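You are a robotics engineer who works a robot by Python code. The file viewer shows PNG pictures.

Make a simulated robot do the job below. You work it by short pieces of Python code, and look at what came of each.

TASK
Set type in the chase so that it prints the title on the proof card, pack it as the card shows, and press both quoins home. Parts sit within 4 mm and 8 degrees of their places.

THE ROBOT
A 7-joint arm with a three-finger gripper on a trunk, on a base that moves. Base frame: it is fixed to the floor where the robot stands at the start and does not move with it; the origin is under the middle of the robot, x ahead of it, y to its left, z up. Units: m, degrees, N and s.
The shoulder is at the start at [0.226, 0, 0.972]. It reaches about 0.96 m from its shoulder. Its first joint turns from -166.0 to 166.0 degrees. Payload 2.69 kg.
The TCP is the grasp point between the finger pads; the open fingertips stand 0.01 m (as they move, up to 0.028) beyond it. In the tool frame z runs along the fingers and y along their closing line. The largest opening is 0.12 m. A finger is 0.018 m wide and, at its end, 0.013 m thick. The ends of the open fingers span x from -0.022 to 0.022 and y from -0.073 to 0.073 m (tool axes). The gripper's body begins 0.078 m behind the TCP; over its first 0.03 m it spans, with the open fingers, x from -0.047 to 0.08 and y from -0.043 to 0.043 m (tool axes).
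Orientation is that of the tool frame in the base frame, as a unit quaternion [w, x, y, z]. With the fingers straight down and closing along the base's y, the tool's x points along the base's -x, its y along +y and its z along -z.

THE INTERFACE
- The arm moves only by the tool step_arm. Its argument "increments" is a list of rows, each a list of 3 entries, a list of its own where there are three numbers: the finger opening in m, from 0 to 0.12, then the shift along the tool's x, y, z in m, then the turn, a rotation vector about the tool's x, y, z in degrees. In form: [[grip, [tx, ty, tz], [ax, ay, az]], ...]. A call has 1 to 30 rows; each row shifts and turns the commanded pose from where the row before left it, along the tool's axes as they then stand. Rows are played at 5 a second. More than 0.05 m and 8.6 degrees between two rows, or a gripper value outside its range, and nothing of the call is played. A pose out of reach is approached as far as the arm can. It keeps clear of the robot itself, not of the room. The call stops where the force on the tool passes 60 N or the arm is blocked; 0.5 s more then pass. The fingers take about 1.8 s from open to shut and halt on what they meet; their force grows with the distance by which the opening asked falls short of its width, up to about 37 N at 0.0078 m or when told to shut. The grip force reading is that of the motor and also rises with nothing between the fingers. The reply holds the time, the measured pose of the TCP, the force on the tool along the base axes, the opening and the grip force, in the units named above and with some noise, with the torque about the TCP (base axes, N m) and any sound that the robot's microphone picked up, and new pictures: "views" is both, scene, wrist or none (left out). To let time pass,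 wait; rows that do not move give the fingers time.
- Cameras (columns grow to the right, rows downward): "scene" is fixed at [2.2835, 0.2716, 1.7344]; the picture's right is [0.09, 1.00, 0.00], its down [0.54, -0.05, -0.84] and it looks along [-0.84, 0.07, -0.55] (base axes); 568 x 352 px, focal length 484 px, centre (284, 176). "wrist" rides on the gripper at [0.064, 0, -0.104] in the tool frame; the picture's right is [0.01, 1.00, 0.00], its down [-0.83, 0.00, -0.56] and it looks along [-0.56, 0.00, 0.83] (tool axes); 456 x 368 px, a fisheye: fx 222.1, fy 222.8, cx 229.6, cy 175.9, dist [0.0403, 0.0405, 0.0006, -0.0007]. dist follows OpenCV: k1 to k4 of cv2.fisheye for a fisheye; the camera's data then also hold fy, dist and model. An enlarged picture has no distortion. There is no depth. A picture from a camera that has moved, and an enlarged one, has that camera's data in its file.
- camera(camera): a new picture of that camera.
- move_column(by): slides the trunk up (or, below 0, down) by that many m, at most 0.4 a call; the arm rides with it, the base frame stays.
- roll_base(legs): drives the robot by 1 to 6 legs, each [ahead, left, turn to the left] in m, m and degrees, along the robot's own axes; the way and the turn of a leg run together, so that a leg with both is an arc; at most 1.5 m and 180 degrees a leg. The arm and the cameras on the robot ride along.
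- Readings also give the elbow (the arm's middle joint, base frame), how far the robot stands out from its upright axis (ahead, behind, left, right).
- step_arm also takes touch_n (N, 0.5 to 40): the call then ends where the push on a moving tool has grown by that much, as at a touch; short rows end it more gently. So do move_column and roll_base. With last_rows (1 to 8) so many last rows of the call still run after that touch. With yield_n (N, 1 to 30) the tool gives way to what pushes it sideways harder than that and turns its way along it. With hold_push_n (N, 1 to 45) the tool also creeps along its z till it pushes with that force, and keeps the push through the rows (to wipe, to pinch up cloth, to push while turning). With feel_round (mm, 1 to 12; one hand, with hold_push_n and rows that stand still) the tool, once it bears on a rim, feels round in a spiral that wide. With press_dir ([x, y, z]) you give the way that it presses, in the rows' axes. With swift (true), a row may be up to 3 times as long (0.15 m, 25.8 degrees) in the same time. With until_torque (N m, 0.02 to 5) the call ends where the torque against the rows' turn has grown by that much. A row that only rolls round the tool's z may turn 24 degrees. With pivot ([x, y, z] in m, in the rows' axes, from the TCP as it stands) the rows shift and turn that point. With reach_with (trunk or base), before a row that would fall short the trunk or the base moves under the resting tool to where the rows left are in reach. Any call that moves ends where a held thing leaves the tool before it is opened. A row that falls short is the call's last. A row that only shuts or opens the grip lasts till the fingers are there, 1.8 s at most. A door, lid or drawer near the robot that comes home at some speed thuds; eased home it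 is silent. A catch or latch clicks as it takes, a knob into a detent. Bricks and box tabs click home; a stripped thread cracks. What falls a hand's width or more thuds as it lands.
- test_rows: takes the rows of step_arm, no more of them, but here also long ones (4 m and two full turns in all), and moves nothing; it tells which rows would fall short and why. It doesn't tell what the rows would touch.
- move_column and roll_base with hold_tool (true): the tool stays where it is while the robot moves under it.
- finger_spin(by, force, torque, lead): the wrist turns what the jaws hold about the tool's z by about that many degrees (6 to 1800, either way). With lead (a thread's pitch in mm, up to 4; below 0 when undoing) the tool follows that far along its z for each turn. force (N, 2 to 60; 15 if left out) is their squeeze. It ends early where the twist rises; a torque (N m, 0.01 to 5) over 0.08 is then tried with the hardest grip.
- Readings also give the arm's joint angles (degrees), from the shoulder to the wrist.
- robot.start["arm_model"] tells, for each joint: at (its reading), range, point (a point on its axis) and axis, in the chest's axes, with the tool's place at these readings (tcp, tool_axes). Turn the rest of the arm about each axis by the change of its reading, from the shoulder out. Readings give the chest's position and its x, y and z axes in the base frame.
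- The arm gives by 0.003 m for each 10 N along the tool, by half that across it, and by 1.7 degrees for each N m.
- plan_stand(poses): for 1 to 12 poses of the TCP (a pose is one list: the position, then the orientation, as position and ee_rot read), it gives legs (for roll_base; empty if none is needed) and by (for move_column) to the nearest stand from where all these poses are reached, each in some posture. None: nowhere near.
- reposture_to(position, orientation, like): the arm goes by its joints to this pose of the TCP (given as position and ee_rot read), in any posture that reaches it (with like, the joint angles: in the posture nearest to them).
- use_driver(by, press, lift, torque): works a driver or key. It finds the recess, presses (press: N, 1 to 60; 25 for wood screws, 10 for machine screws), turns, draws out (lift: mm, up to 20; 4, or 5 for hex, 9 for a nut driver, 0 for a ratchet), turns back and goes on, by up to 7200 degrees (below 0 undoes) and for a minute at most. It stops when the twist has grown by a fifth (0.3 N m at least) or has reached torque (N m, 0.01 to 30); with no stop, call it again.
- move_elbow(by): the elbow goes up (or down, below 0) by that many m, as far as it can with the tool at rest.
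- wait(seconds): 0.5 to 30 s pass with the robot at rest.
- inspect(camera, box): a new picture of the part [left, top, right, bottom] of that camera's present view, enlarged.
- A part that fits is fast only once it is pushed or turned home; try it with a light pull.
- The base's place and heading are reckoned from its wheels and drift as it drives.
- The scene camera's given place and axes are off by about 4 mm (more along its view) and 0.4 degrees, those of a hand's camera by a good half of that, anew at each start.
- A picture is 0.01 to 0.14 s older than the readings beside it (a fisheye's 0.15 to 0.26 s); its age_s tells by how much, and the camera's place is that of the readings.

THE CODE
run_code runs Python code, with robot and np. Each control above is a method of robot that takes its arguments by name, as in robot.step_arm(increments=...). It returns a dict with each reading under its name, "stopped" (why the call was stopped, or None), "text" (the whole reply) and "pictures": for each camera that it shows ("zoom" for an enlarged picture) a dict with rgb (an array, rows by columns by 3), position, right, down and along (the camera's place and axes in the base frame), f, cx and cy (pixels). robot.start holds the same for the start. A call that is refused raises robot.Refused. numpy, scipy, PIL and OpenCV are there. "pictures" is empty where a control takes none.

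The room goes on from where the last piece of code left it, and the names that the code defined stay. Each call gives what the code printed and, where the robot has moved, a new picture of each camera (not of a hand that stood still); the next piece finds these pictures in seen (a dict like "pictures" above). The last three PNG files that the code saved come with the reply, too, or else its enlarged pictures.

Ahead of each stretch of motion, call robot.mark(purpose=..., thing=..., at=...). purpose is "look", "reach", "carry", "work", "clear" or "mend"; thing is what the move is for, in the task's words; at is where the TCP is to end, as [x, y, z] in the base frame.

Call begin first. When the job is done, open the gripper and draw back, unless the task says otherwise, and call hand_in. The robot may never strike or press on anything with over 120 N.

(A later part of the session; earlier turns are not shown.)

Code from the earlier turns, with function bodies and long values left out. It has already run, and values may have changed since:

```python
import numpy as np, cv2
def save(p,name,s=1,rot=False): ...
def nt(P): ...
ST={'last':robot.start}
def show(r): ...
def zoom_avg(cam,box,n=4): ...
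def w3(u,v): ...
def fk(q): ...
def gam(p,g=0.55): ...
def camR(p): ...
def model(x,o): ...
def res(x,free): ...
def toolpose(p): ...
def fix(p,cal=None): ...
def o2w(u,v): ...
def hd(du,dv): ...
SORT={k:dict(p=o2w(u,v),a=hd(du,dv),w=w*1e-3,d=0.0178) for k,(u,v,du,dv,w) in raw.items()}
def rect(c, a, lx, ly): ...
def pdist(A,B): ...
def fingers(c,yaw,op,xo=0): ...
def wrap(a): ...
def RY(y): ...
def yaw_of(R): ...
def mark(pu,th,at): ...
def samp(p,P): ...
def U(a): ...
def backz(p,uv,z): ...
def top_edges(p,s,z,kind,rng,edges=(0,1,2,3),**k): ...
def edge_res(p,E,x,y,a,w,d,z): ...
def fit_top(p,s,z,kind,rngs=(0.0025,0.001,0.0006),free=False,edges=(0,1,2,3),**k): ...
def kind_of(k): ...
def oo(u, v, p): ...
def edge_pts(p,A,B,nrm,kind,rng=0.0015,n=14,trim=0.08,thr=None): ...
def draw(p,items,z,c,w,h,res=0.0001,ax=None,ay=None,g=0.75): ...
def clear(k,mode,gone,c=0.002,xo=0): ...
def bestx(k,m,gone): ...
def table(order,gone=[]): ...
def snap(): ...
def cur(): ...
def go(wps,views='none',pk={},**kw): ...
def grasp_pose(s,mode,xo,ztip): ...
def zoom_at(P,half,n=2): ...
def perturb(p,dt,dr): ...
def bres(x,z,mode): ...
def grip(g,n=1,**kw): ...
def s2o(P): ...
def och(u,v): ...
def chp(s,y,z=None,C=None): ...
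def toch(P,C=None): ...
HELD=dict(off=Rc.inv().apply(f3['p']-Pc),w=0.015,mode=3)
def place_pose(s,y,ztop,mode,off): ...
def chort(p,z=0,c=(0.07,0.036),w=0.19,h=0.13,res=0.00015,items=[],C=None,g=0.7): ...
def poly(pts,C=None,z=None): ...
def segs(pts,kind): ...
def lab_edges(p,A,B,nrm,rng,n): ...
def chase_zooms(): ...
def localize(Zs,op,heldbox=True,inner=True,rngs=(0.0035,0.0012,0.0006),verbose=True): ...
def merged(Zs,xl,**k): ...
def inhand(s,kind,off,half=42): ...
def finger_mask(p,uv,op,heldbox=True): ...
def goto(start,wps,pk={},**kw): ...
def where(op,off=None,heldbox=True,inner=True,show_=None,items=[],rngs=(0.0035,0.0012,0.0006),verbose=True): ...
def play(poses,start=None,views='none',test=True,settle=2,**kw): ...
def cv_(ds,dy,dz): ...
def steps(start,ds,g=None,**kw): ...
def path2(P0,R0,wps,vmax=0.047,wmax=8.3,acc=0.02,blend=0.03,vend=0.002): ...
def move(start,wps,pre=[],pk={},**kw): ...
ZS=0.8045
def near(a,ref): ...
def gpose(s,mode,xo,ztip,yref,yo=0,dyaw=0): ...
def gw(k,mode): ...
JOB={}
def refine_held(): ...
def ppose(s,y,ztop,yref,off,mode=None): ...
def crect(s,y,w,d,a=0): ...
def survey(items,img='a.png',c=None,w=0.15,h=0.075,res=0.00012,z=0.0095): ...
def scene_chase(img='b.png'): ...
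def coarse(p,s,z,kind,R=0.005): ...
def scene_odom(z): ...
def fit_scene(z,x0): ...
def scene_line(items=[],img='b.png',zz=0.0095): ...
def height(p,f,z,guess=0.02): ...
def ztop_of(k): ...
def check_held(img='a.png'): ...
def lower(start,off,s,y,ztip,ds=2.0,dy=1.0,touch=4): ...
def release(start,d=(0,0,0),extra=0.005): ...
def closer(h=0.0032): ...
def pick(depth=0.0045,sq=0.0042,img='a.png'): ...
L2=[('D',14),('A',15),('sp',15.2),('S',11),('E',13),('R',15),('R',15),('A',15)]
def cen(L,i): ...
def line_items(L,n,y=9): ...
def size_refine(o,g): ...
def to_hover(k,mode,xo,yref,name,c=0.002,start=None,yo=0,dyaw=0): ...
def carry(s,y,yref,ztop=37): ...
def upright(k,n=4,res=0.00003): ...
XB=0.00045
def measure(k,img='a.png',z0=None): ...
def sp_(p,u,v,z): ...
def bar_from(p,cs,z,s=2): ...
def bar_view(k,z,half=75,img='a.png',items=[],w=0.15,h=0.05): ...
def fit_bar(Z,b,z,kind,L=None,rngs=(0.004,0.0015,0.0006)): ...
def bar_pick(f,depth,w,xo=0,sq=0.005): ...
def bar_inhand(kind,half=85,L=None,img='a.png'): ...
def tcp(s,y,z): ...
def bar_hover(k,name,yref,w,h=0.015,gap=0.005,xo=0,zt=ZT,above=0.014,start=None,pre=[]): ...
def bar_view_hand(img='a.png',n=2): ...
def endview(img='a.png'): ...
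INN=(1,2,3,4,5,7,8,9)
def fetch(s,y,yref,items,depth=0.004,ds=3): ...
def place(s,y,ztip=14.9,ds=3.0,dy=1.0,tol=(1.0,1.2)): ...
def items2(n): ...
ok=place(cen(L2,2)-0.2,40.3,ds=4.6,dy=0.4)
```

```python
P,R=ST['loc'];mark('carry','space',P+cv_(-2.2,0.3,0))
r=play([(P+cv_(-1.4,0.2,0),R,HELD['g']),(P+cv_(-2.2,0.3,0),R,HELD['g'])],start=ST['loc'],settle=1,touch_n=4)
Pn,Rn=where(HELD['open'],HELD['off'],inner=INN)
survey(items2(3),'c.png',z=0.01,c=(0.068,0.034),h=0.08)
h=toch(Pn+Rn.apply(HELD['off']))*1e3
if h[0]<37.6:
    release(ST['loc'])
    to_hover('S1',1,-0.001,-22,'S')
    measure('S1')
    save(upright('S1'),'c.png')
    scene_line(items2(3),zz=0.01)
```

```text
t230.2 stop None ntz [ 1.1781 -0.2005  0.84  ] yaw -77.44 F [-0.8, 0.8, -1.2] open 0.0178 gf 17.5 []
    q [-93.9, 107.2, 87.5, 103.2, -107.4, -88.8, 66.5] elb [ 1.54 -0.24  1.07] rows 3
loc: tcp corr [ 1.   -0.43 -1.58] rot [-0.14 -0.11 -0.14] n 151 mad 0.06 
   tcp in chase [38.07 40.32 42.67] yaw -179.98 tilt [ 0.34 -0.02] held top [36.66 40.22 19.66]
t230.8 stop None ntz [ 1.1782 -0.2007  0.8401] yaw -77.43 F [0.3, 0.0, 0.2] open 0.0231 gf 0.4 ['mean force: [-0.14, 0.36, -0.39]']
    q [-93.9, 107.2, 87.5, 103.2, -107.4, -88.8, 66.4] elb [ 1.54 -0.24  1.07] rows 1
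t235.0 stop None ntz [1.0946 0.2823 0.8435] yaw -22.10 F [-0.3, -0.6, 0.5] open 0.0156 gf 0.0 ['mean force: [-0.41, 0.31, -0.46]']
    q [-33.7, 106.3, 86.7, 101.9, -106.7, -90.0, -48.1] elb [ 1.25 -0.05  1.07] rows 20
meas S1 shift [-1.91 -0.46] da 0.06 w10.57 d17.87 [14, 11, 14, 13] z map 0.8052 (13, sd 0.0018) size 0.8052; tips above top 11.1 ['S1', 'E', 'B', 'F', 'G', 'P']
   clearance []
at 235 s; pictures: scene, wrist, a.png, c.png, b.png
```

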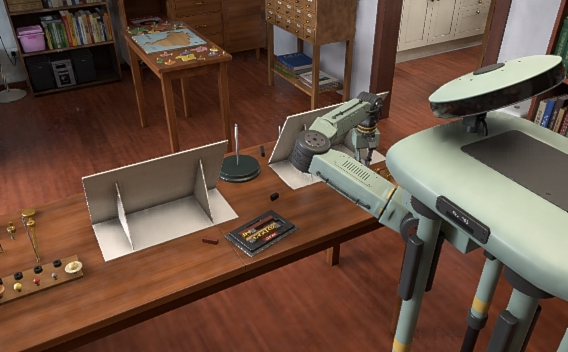

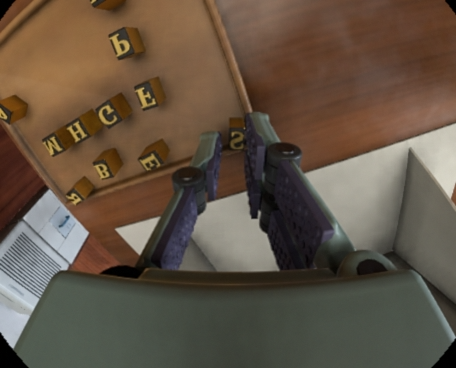

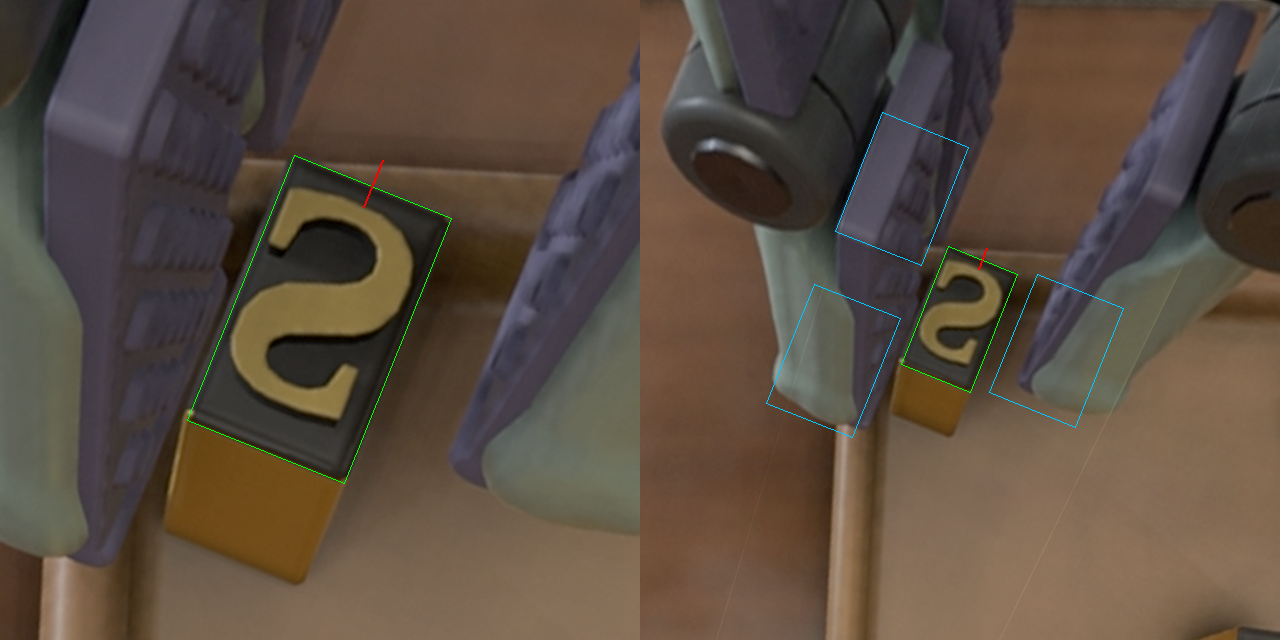

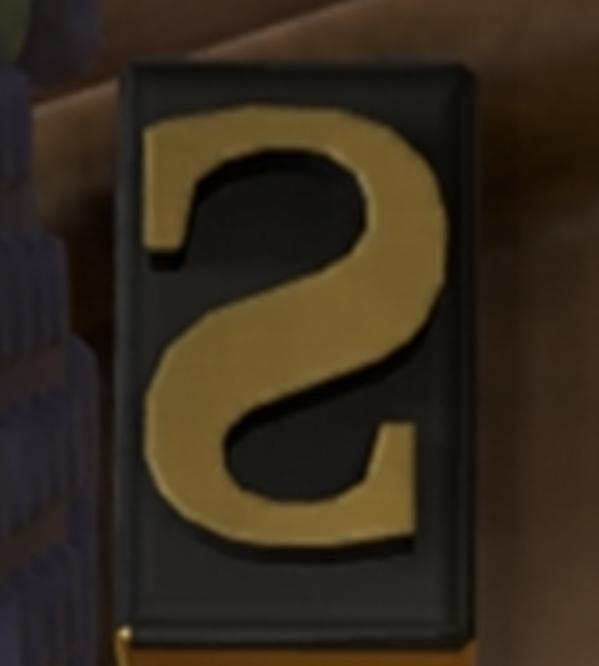

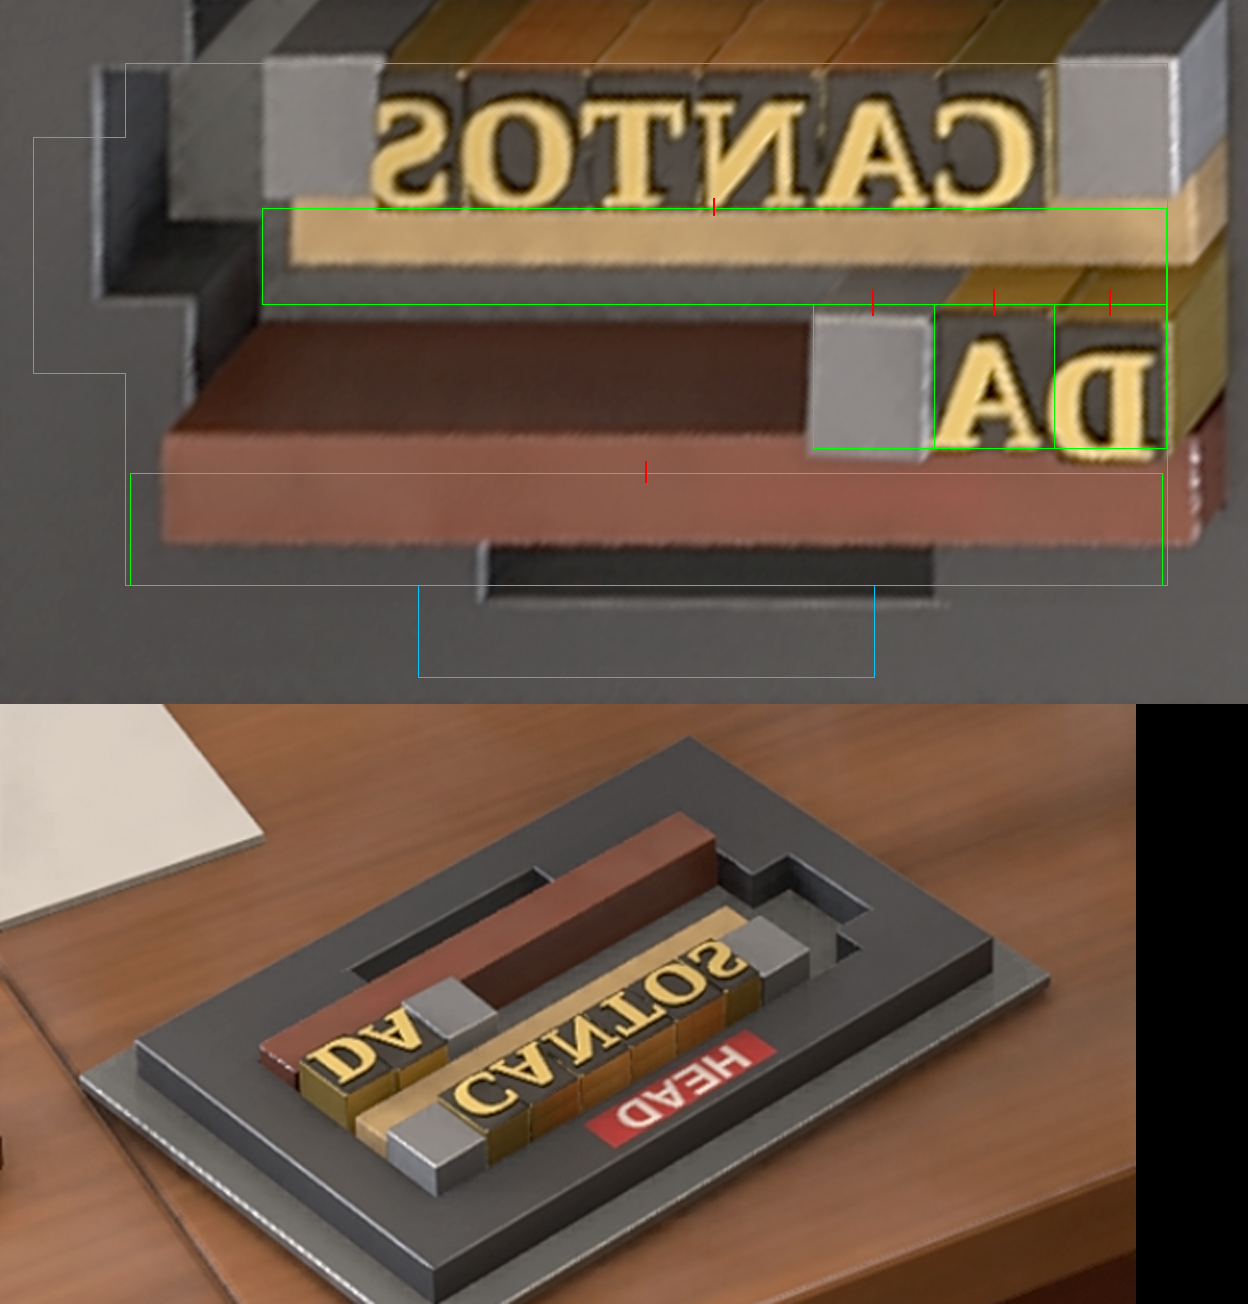

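```python
JOB['f']['a']+=180;SORT['S1']['a']+=180;JOB['mode']=3
fetch(cen(L2,3),40.7,12,items2(3))
```

```text
t236.4 stop None ntz [1.0912 0.2803 0.8275] yaw -21.59 F [0.3, 0.4, -0.5] open 0.0156 gf 0.1 []
    q [-34.2, 105.7, 88.3, 102.4, -105.8, -87.9, -48.1] elb [ 1.25 -0.05  1.07] rows 6
t237.4 stop None F [-0.3, -0.5, -0.3] T [0.03, -0.04, 0.01] open 0.0109 gf 18.6 []
in hand [ 1.58 -0.31 23.2 ] da 0.39 w 10.57 d 17.80 [14, 0, 14, 4] 0.0
   refined [ 1.47  0.   23.42] depth 3.8
True
t241.5 stop None ntz [ 1.1737 -0.1845  0.8567] yaw 12.20 F [-0.3, 0.2, -0.7] open 0.0109 gf 18.9 ['mean force: [-0.21, -0.01, -0.7]']
    q [-92.1, 100.7, 80.0, 103.9, -102.6, -97.1, -27.3] elb [ 1.53 -0.24  1.04] rows 20
   slip -0.10 mm (14)
loc: tcp corr [-0.65  0.52 -0.29] rot [-0.11 -0.15 -0.1 ] n 290 mad 0.05 
   tcp in chase [53.04 42.11 60.65] yaw -90.31 tilt [ 0.37 -0.31] held top [52.84 40.15 37.24]
at 242 s; pictures: scene, wrist, a.png, b.png
```

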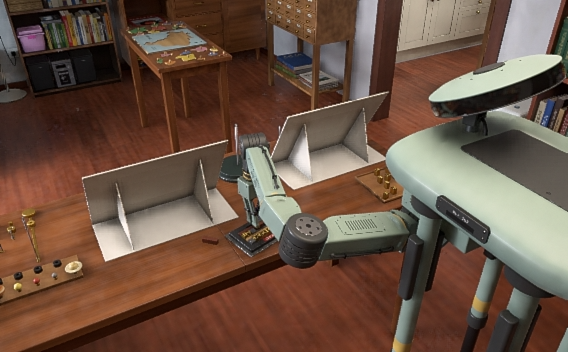

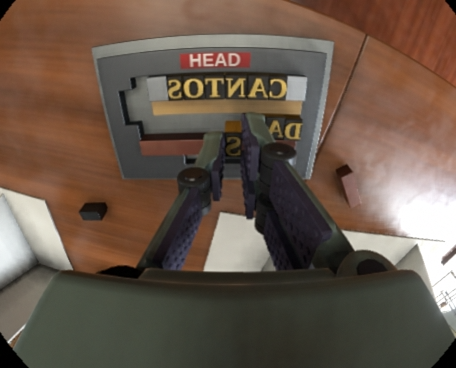

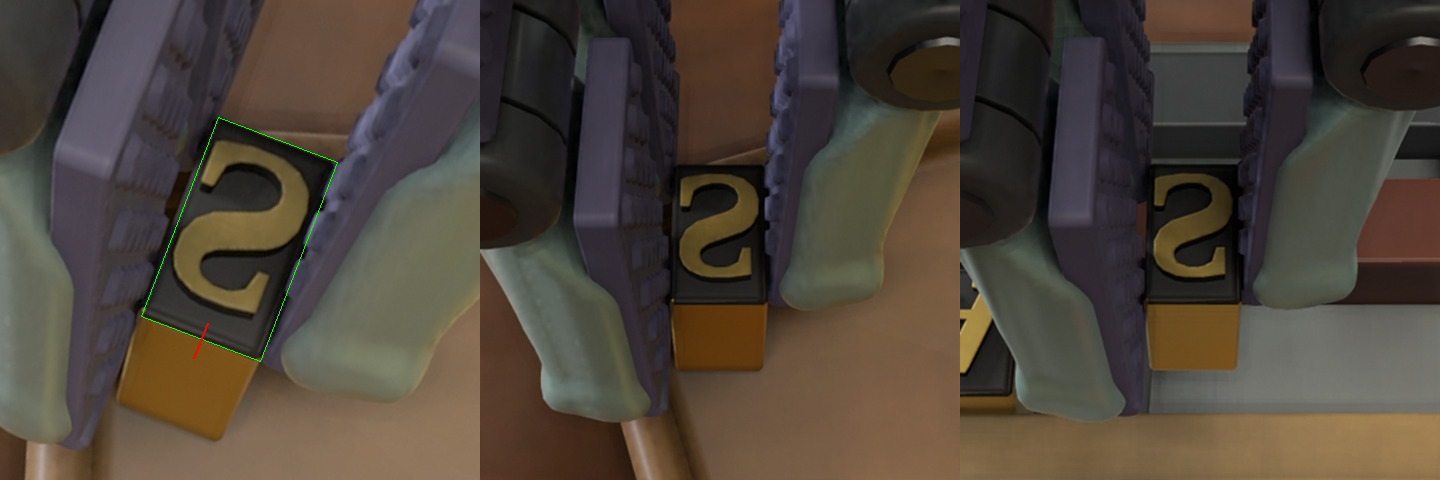

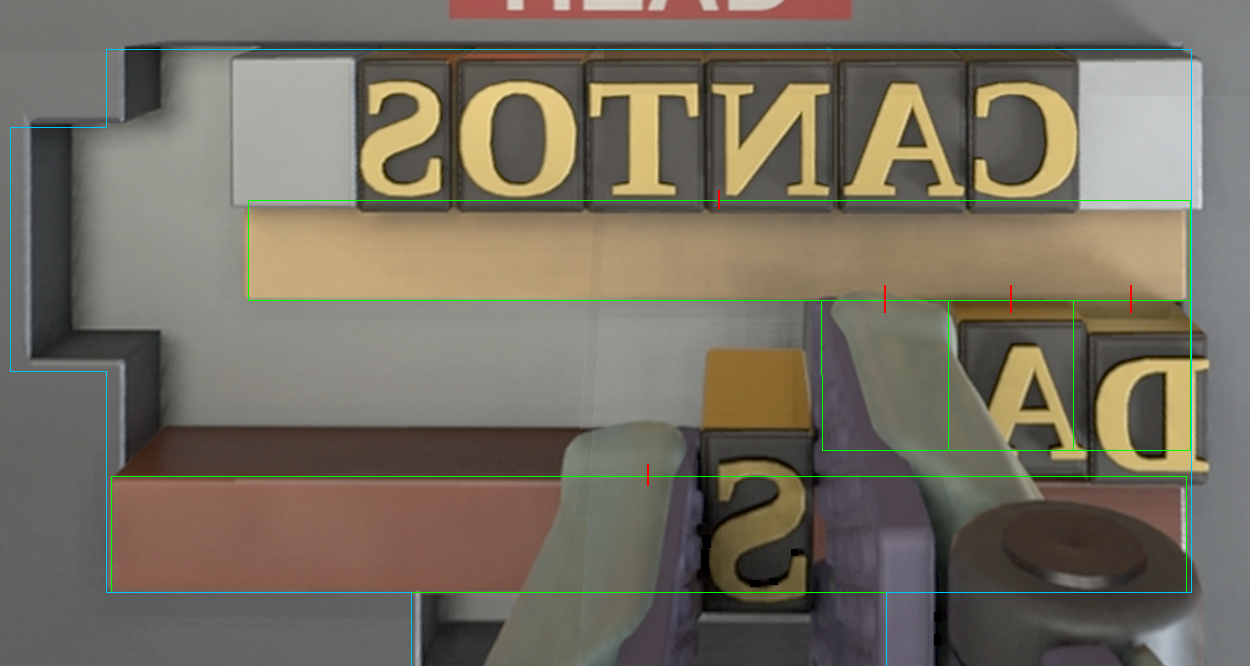

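```python
if place(cen(L2,3)-0.3,40.3,ztip=14.5,dy=0.4):
    release(ST['loc'])
    to_hover('E',1,-0.001,-86,'E')
    measure('E')
    scene_line(items2(4),zz=0.01)
```

```text
t243.5 stop None ntz [ 1.1738 -0.1888  0.8375] yaw 12.65 F [-0.2, -0.7, 0.6] open 0.0109 gf 18.7 ['mean force: [0.29, 0.36, -0.24]']
    q [-92.4, 98.7, 81.2, 104.0, -101.1, -96.0, -27.3] elb [ 1.53 -0.25  1.03] rows 9
loc: tcp corr [-0.    0.49  0.66] rot [-0.07 -0.1   0.01] n 256 mad 0.04 
   tcp in chase [49.51 42.97 42.33] yaw -89.75 tilt [-0.23  0.29] held top [49.67 41.06 18.91]
t244.1 stop None ntz [ 1.1738 -0.1888  0.8376] yaw 12.66 F [-0.4, 0.5, -0.1] open 0.0156 gf 0.1 ['mean force: [0.07, -0.03, 0.1]']
    q [-92.4, 98.7, 81.2, 104.0, -101.1, -96.0, -27.3] elb [ 1.53 -0.25  1.03] rows 1
t248.6 stop None ntz [1.1023 0.3484 0.8451] yaw -86.47 F [0.6, 0.2, 0.2] open 0.0172 gf 0.0 ['mean force: [0.07, 0.08, -0.26]']
    q [-23.8, 101.5, 83.6, 97.7, -102.1, -94.7, 9.8] elb [1.22 0.   1.04] rows 22
meas E shift [-1.79 -0.94] da 0.13 w12.89 d17.91 [14, 13, 14, 14] z map 0.8047 (4, sd 0.0020) size 0.8048; tips above top 13.2 ['E', 'F', 'G', 'P']
   clearance [15.3, 15.9, 18.1]
at 249 s; pictures: scene, wrist, c.png, a.png, b.png
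```

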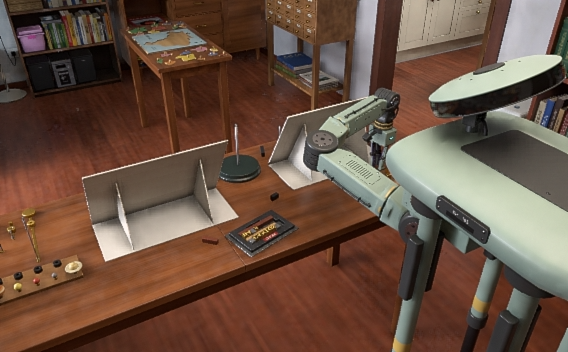

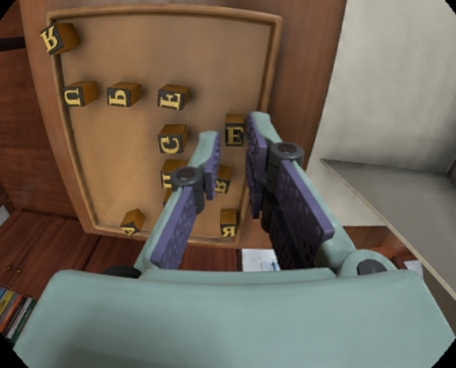

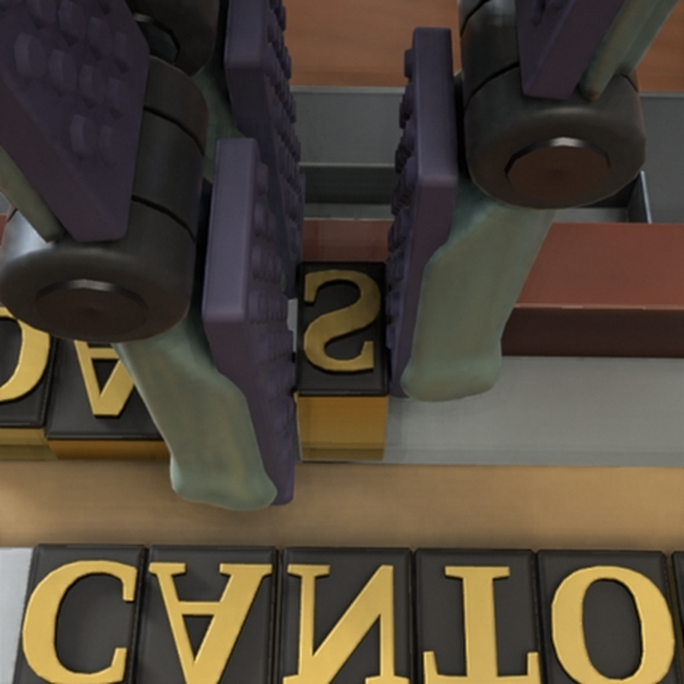

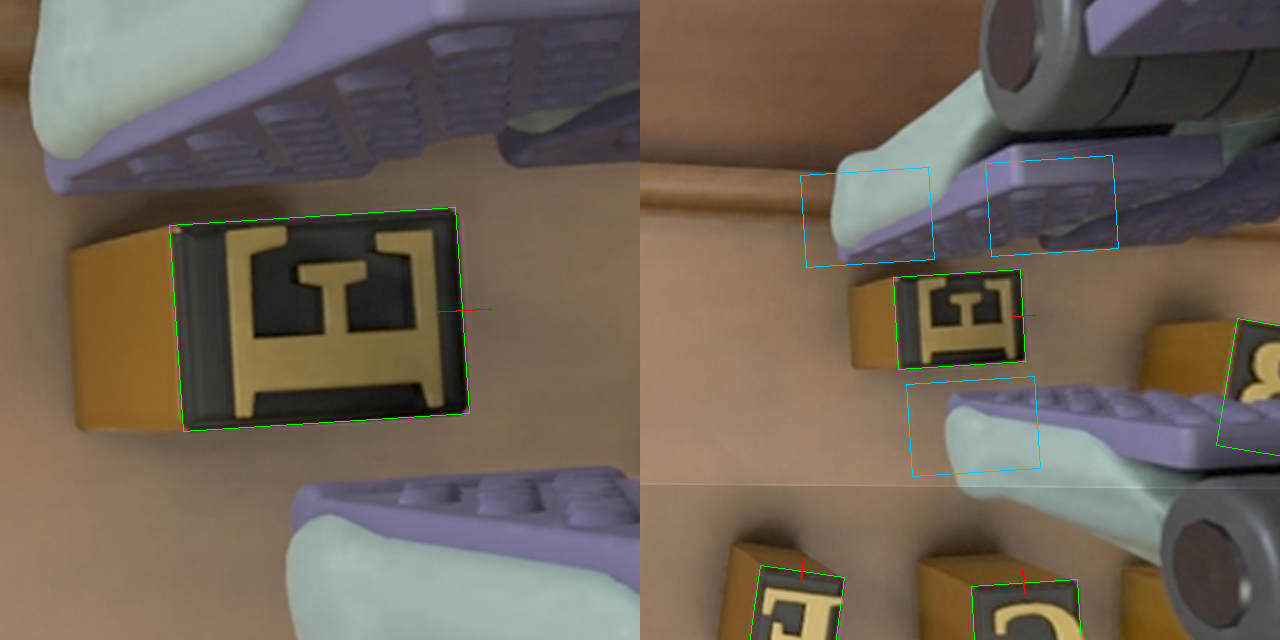

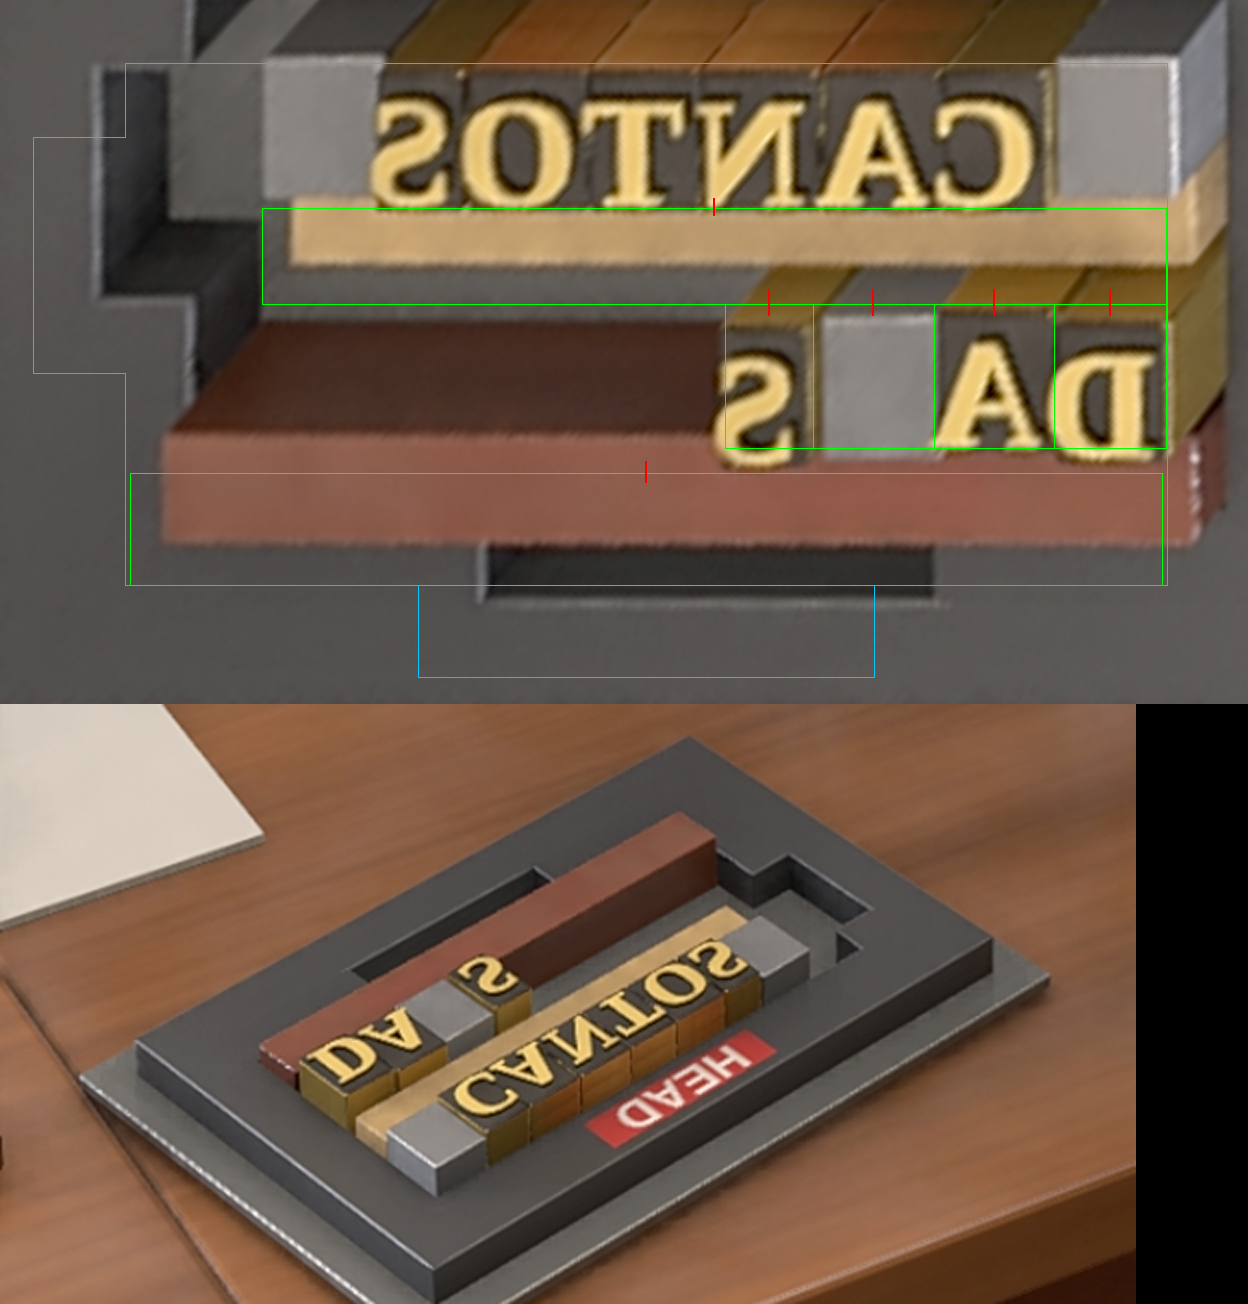

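```python
Zr=fix(zoom_avg('wrist',[25,5,105,85],2))
s=SORT['R2'];sh=JOB['f']['p']-SORT['E']['p']
g=fit_top(Zr,coarse(Zr,dict(s,p=s['p']+sh),0.8047,'ink',0.004),0.8047,'ink',rngs=(0.001,0.0007,0.0005),free=True)
print(nt(g['p']-sh-s['p'])*1e3,g['a'],g['w'],g['d'],g['n'],g['mad'])
save(draw(Zr,[g,dict(s,p=s['p']+sh)],0.8047,g['p'],0.06,0.06,0.06/640),'c.png');R2new=dict(g,p=g['p']-sh)
fetch(cen(L2,4),40.7,-167,items2(4))
```

```text
[ 0.48598788 -0.69265473  0.00098065] 133.34681285132748 0.0148697700579248 0.017979330116737382 [14, 14, 13, 3] 0.009801442345558874
t250.0 stop None ntz [1.1027 0.3482 0.8276] yaw -86.47 F [-1.1, 0.7, 0.8] open 0.0172 gf 0.0 []
    q [-23.9, 100.0, 84.8, 98.3, -100.5, -93.7, 9.6] elb [1.22 0.   1.03] rows 6
t251.0 stop None F [0.0, 0.0, 0.0] T [0.0, -0.04, 0.0] open 0.0133 gf 18.8 []
in hand [ 0.81 -0.05 23.2 ] da 0.08 w 12.89 d 17.92 [14, 4, 14, 0] 0.0
   refined [ 0.82  0.   23.17] depth 4.0
True
t255.3 stop None ntz [ 1.1731 -0.1736  0.8549] yaw -167.41 F [-0.3, -0.4, -0.5] open 0.0133 gf 18.3 ['mean force: [-0.26, 0.35, -0.23]']
    q [-91.4, 100.2, 79.2, 105.2, -102.7, -97.8, 150.2] elb [ 1.52 -0.25  1.04] rows 21
   slip 0.05 mm (14)
loc: tcp corr [-0.06 -0.63  0.62] rot [ 0.29  0.19 -0.03] n 227 mad 0.04 
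   tcp in chase [64.45 39.2  59.75] yaw 90.14 tilt [0.04 0.17] held top [64.49 40.41 36.58]
at 255 s; pictures: scene, wrist, c.png, a.png, b.png
```

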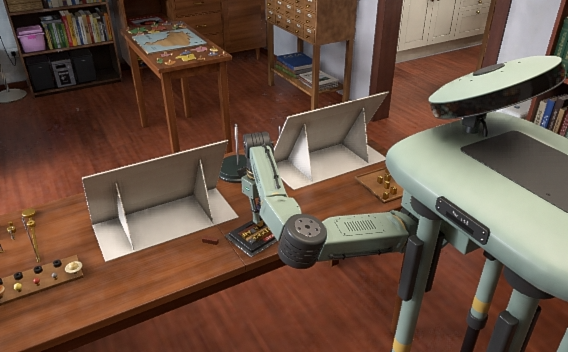

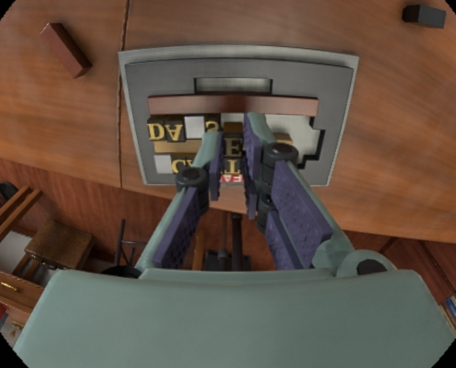

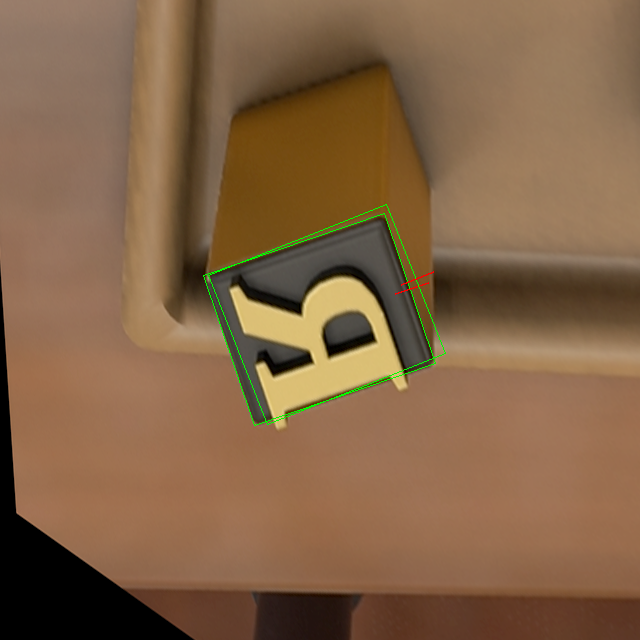

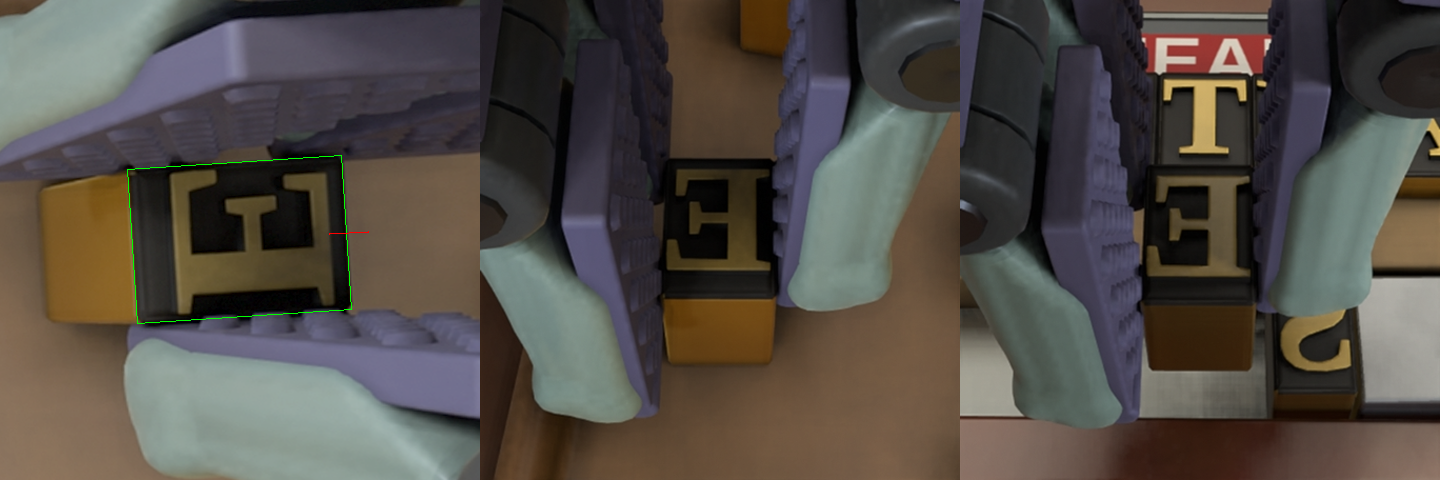

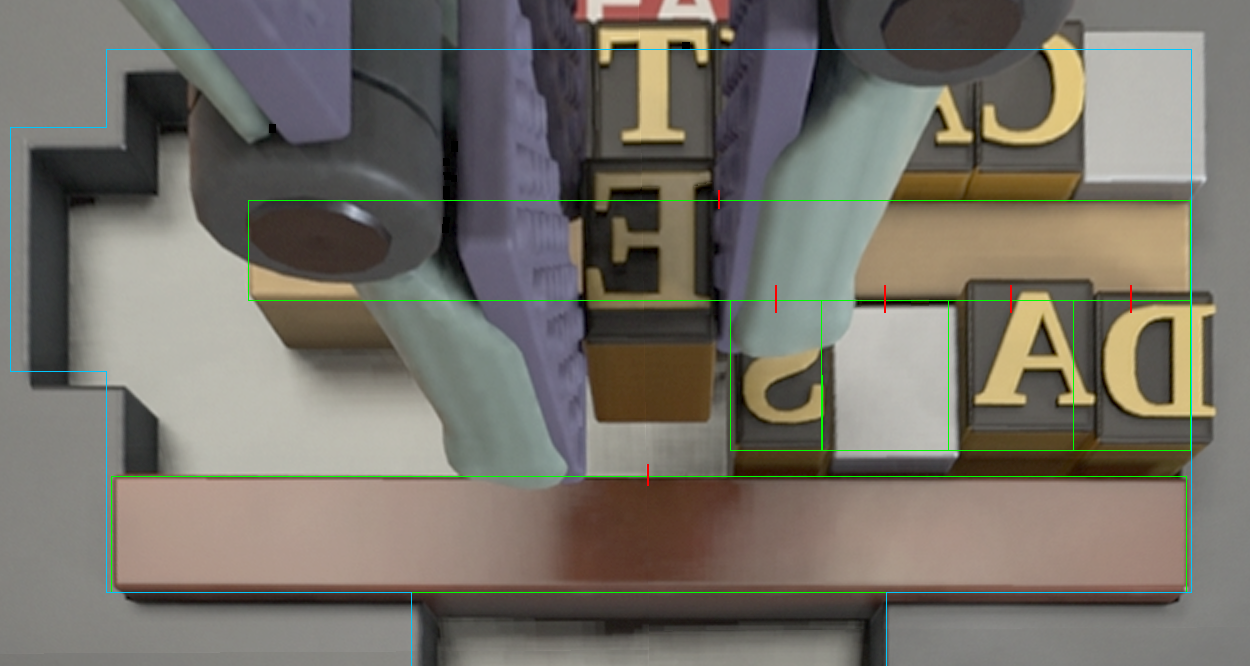

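```python
SORT['R2'].update(p=np.r_[R2new['p'][:2],ZS],a=R2new['a'])
if place(cen(L2,4)-0.3,40.5,dy=0.4):
    release(ST['loc'])
    to_hover('R2',1,-0.001,-68,'R')
    measure('R2')
    scene_line(items2(5),zz=0.01)
```

```text
t257.3 stop None ntz [ 1.1757 -0.1749  0.8394] yaw -167.49 F [0.0, 0.0, -0.5] open 0.0133 gf 18.7 ['mean force: [-0.42, 0.32, -0.49]']
    q [-91.9, 98.7, 81.1, 106.0, -100.8, -96.3, 150.3] elb [ 1.53 -0.25  1.03] rows 9
loc: tcp corr [-1.15  2.25 -1.86] rot [0.12 0.07 0.2 ] n 207 mad 0.07 
   tcp in chase [61.54 39.9  41.69] yaw 90.30 tilt [0.21 0.12] held top [61.52 41.08 18.51]
t257.9 stop None ntz [ 1.1757 -0.1749  0.8393] yaw -167.49 F [0.0, -0.7, 0.2] open 0.0184 gf 0.3 ['mean force: [0.03, 0.04, -0.43]']
    q [-91.8, 98.7, 81.1, 106.0, -100.8, -96.3, 150.3] elb [ 1.53 -0.25  1.03] rows 1
t262.2 stop None ntz [1.2337 0.278  0.8439] yaw -71.04 F [0.2, 0.1, 0.4] open 0.0197 gf 0.1 ['mean force: [-0.1, 0.62, -0.52]']
    q [-40.5, 106.1, 78.7, 126.8, -109.7, -89.4, -18.3] elb [ 1.27 -0.08  1.07] rows 21
meas R2 shift [ 0.5 -0.9] da 0.13 w14.86 d17.95 [14, 13, 14, 14] z map nan (0, sd 0.0000) size 0.8043; tips above top 12.4 ['R2']
   clearance [17.1]
at 262 s; pictures: scene, wrist, c.png, a.png, b.png
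```

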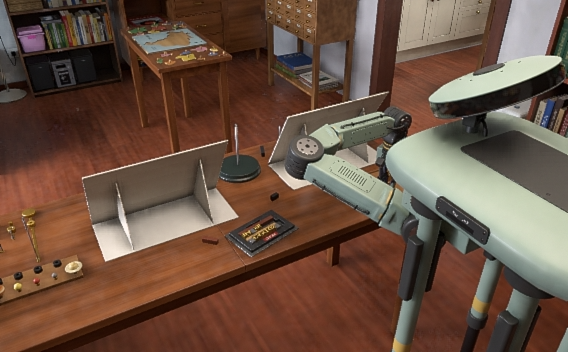

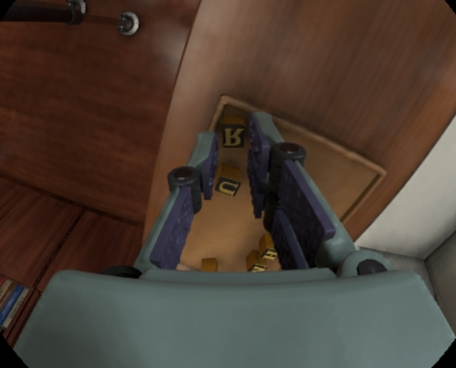

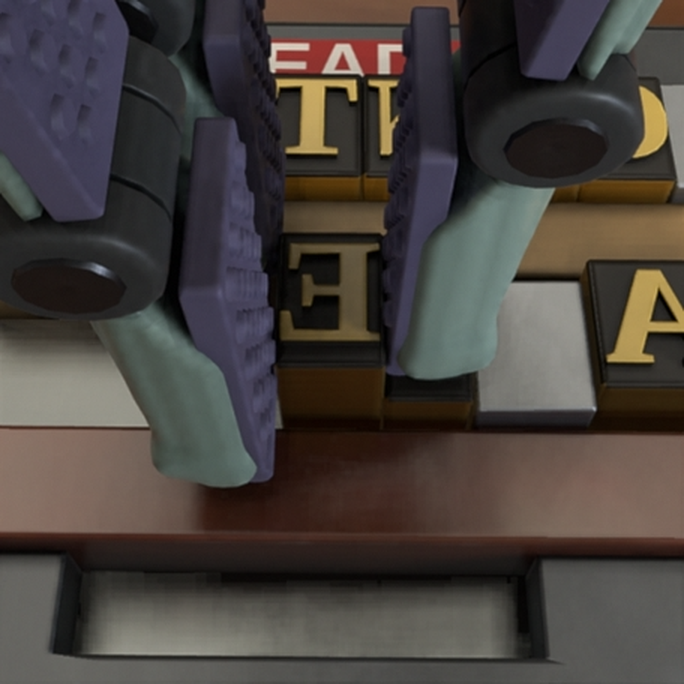

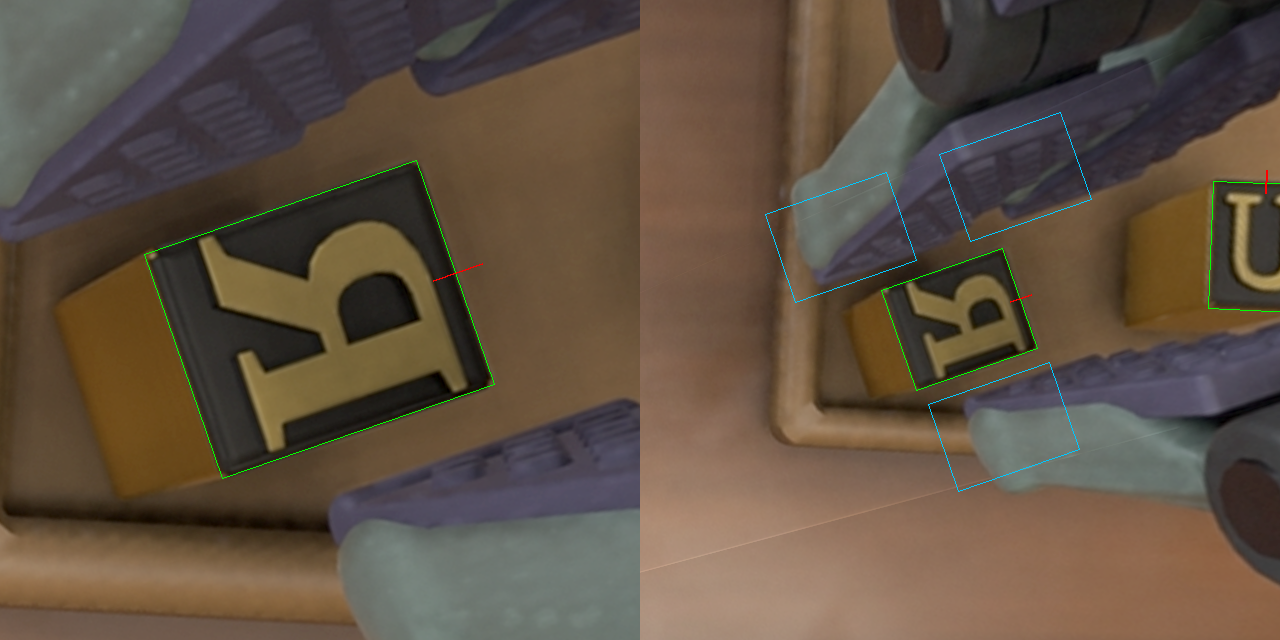

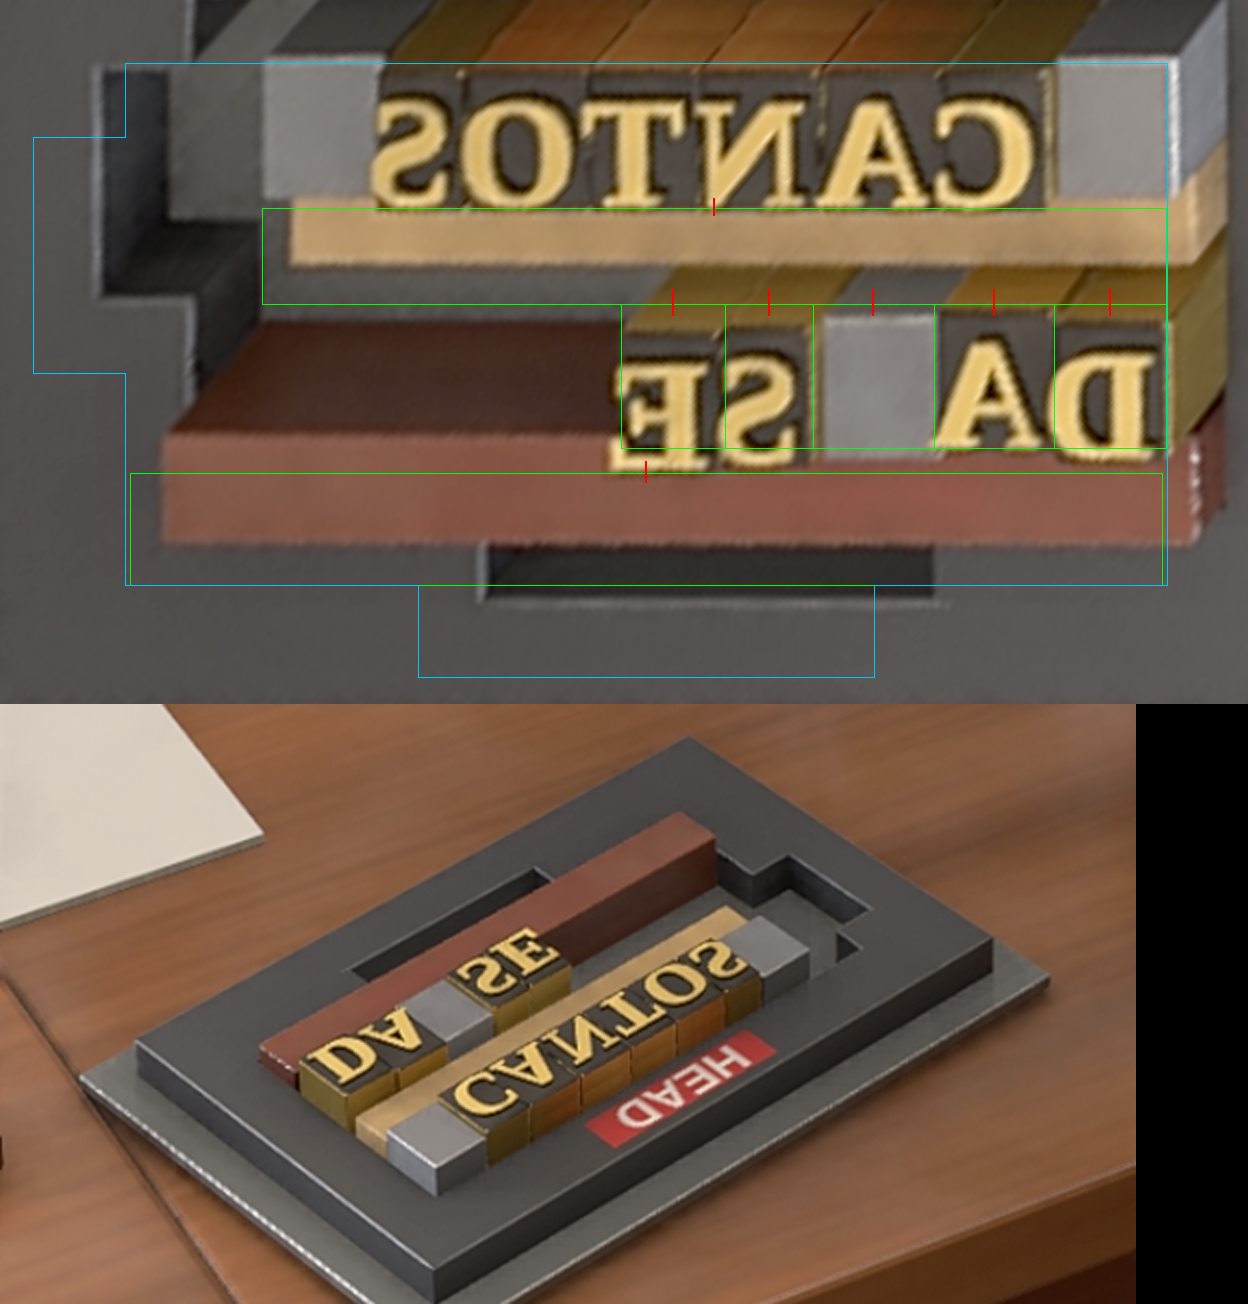

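```python
fetch(cen(L2,5),40.7,-167,items2(5))
```

```text
t263.8 stop None ntz [1.2326 0.2786 0.8273] yaw -71.05 F [-0.2, 0.4, -0.2] open 0.0197 gf 0.0 []
    q [-40.8, 104.6, 80.5, 127.9, -107.2, -87.9, -18.7] elb [ 1.27 -0.08  1.06] rows 6
t264.8 stop None F [-0.5, 0.2, -0.3] T [0.02, -0.01, -0.02] open 0.0152 gf 18.6 []
in hand [ 1.   -0.05 23.2 ] da -0.24 w 14.86 d 17.94 [14, 4, 14, 0] 0.0
   refined [ 0.99  0.   23.21] depth 4.0
True
t269.1 stop None ntz [ 1.1702 -0.1598  0.8575] yaw -167.82 F [-0.4, -0.5, 0.1] open 0.0152 gf 18.3 ['mean force: [0.06, -0.34, -0.59]']
    q [-90.0, 98.3, 77.6, 106.1, -101.5, -99.5, 148.3] elb [ 1.51 -0.25  1.03] rows 21
   slip -0.05 mm (14)
loc: tcp corr [-0.8   0.96 -0.52] rot [0.06 0.15 0.55] n 229 mad 0.06 
   tcp in chase [77.72 40.69 61.18] yaw 90.32 tilt [-0.13  0.17] held top [77.8  42.14 37.97]
at 269 s; pictures: scene, wrist, a.png, b.png
```

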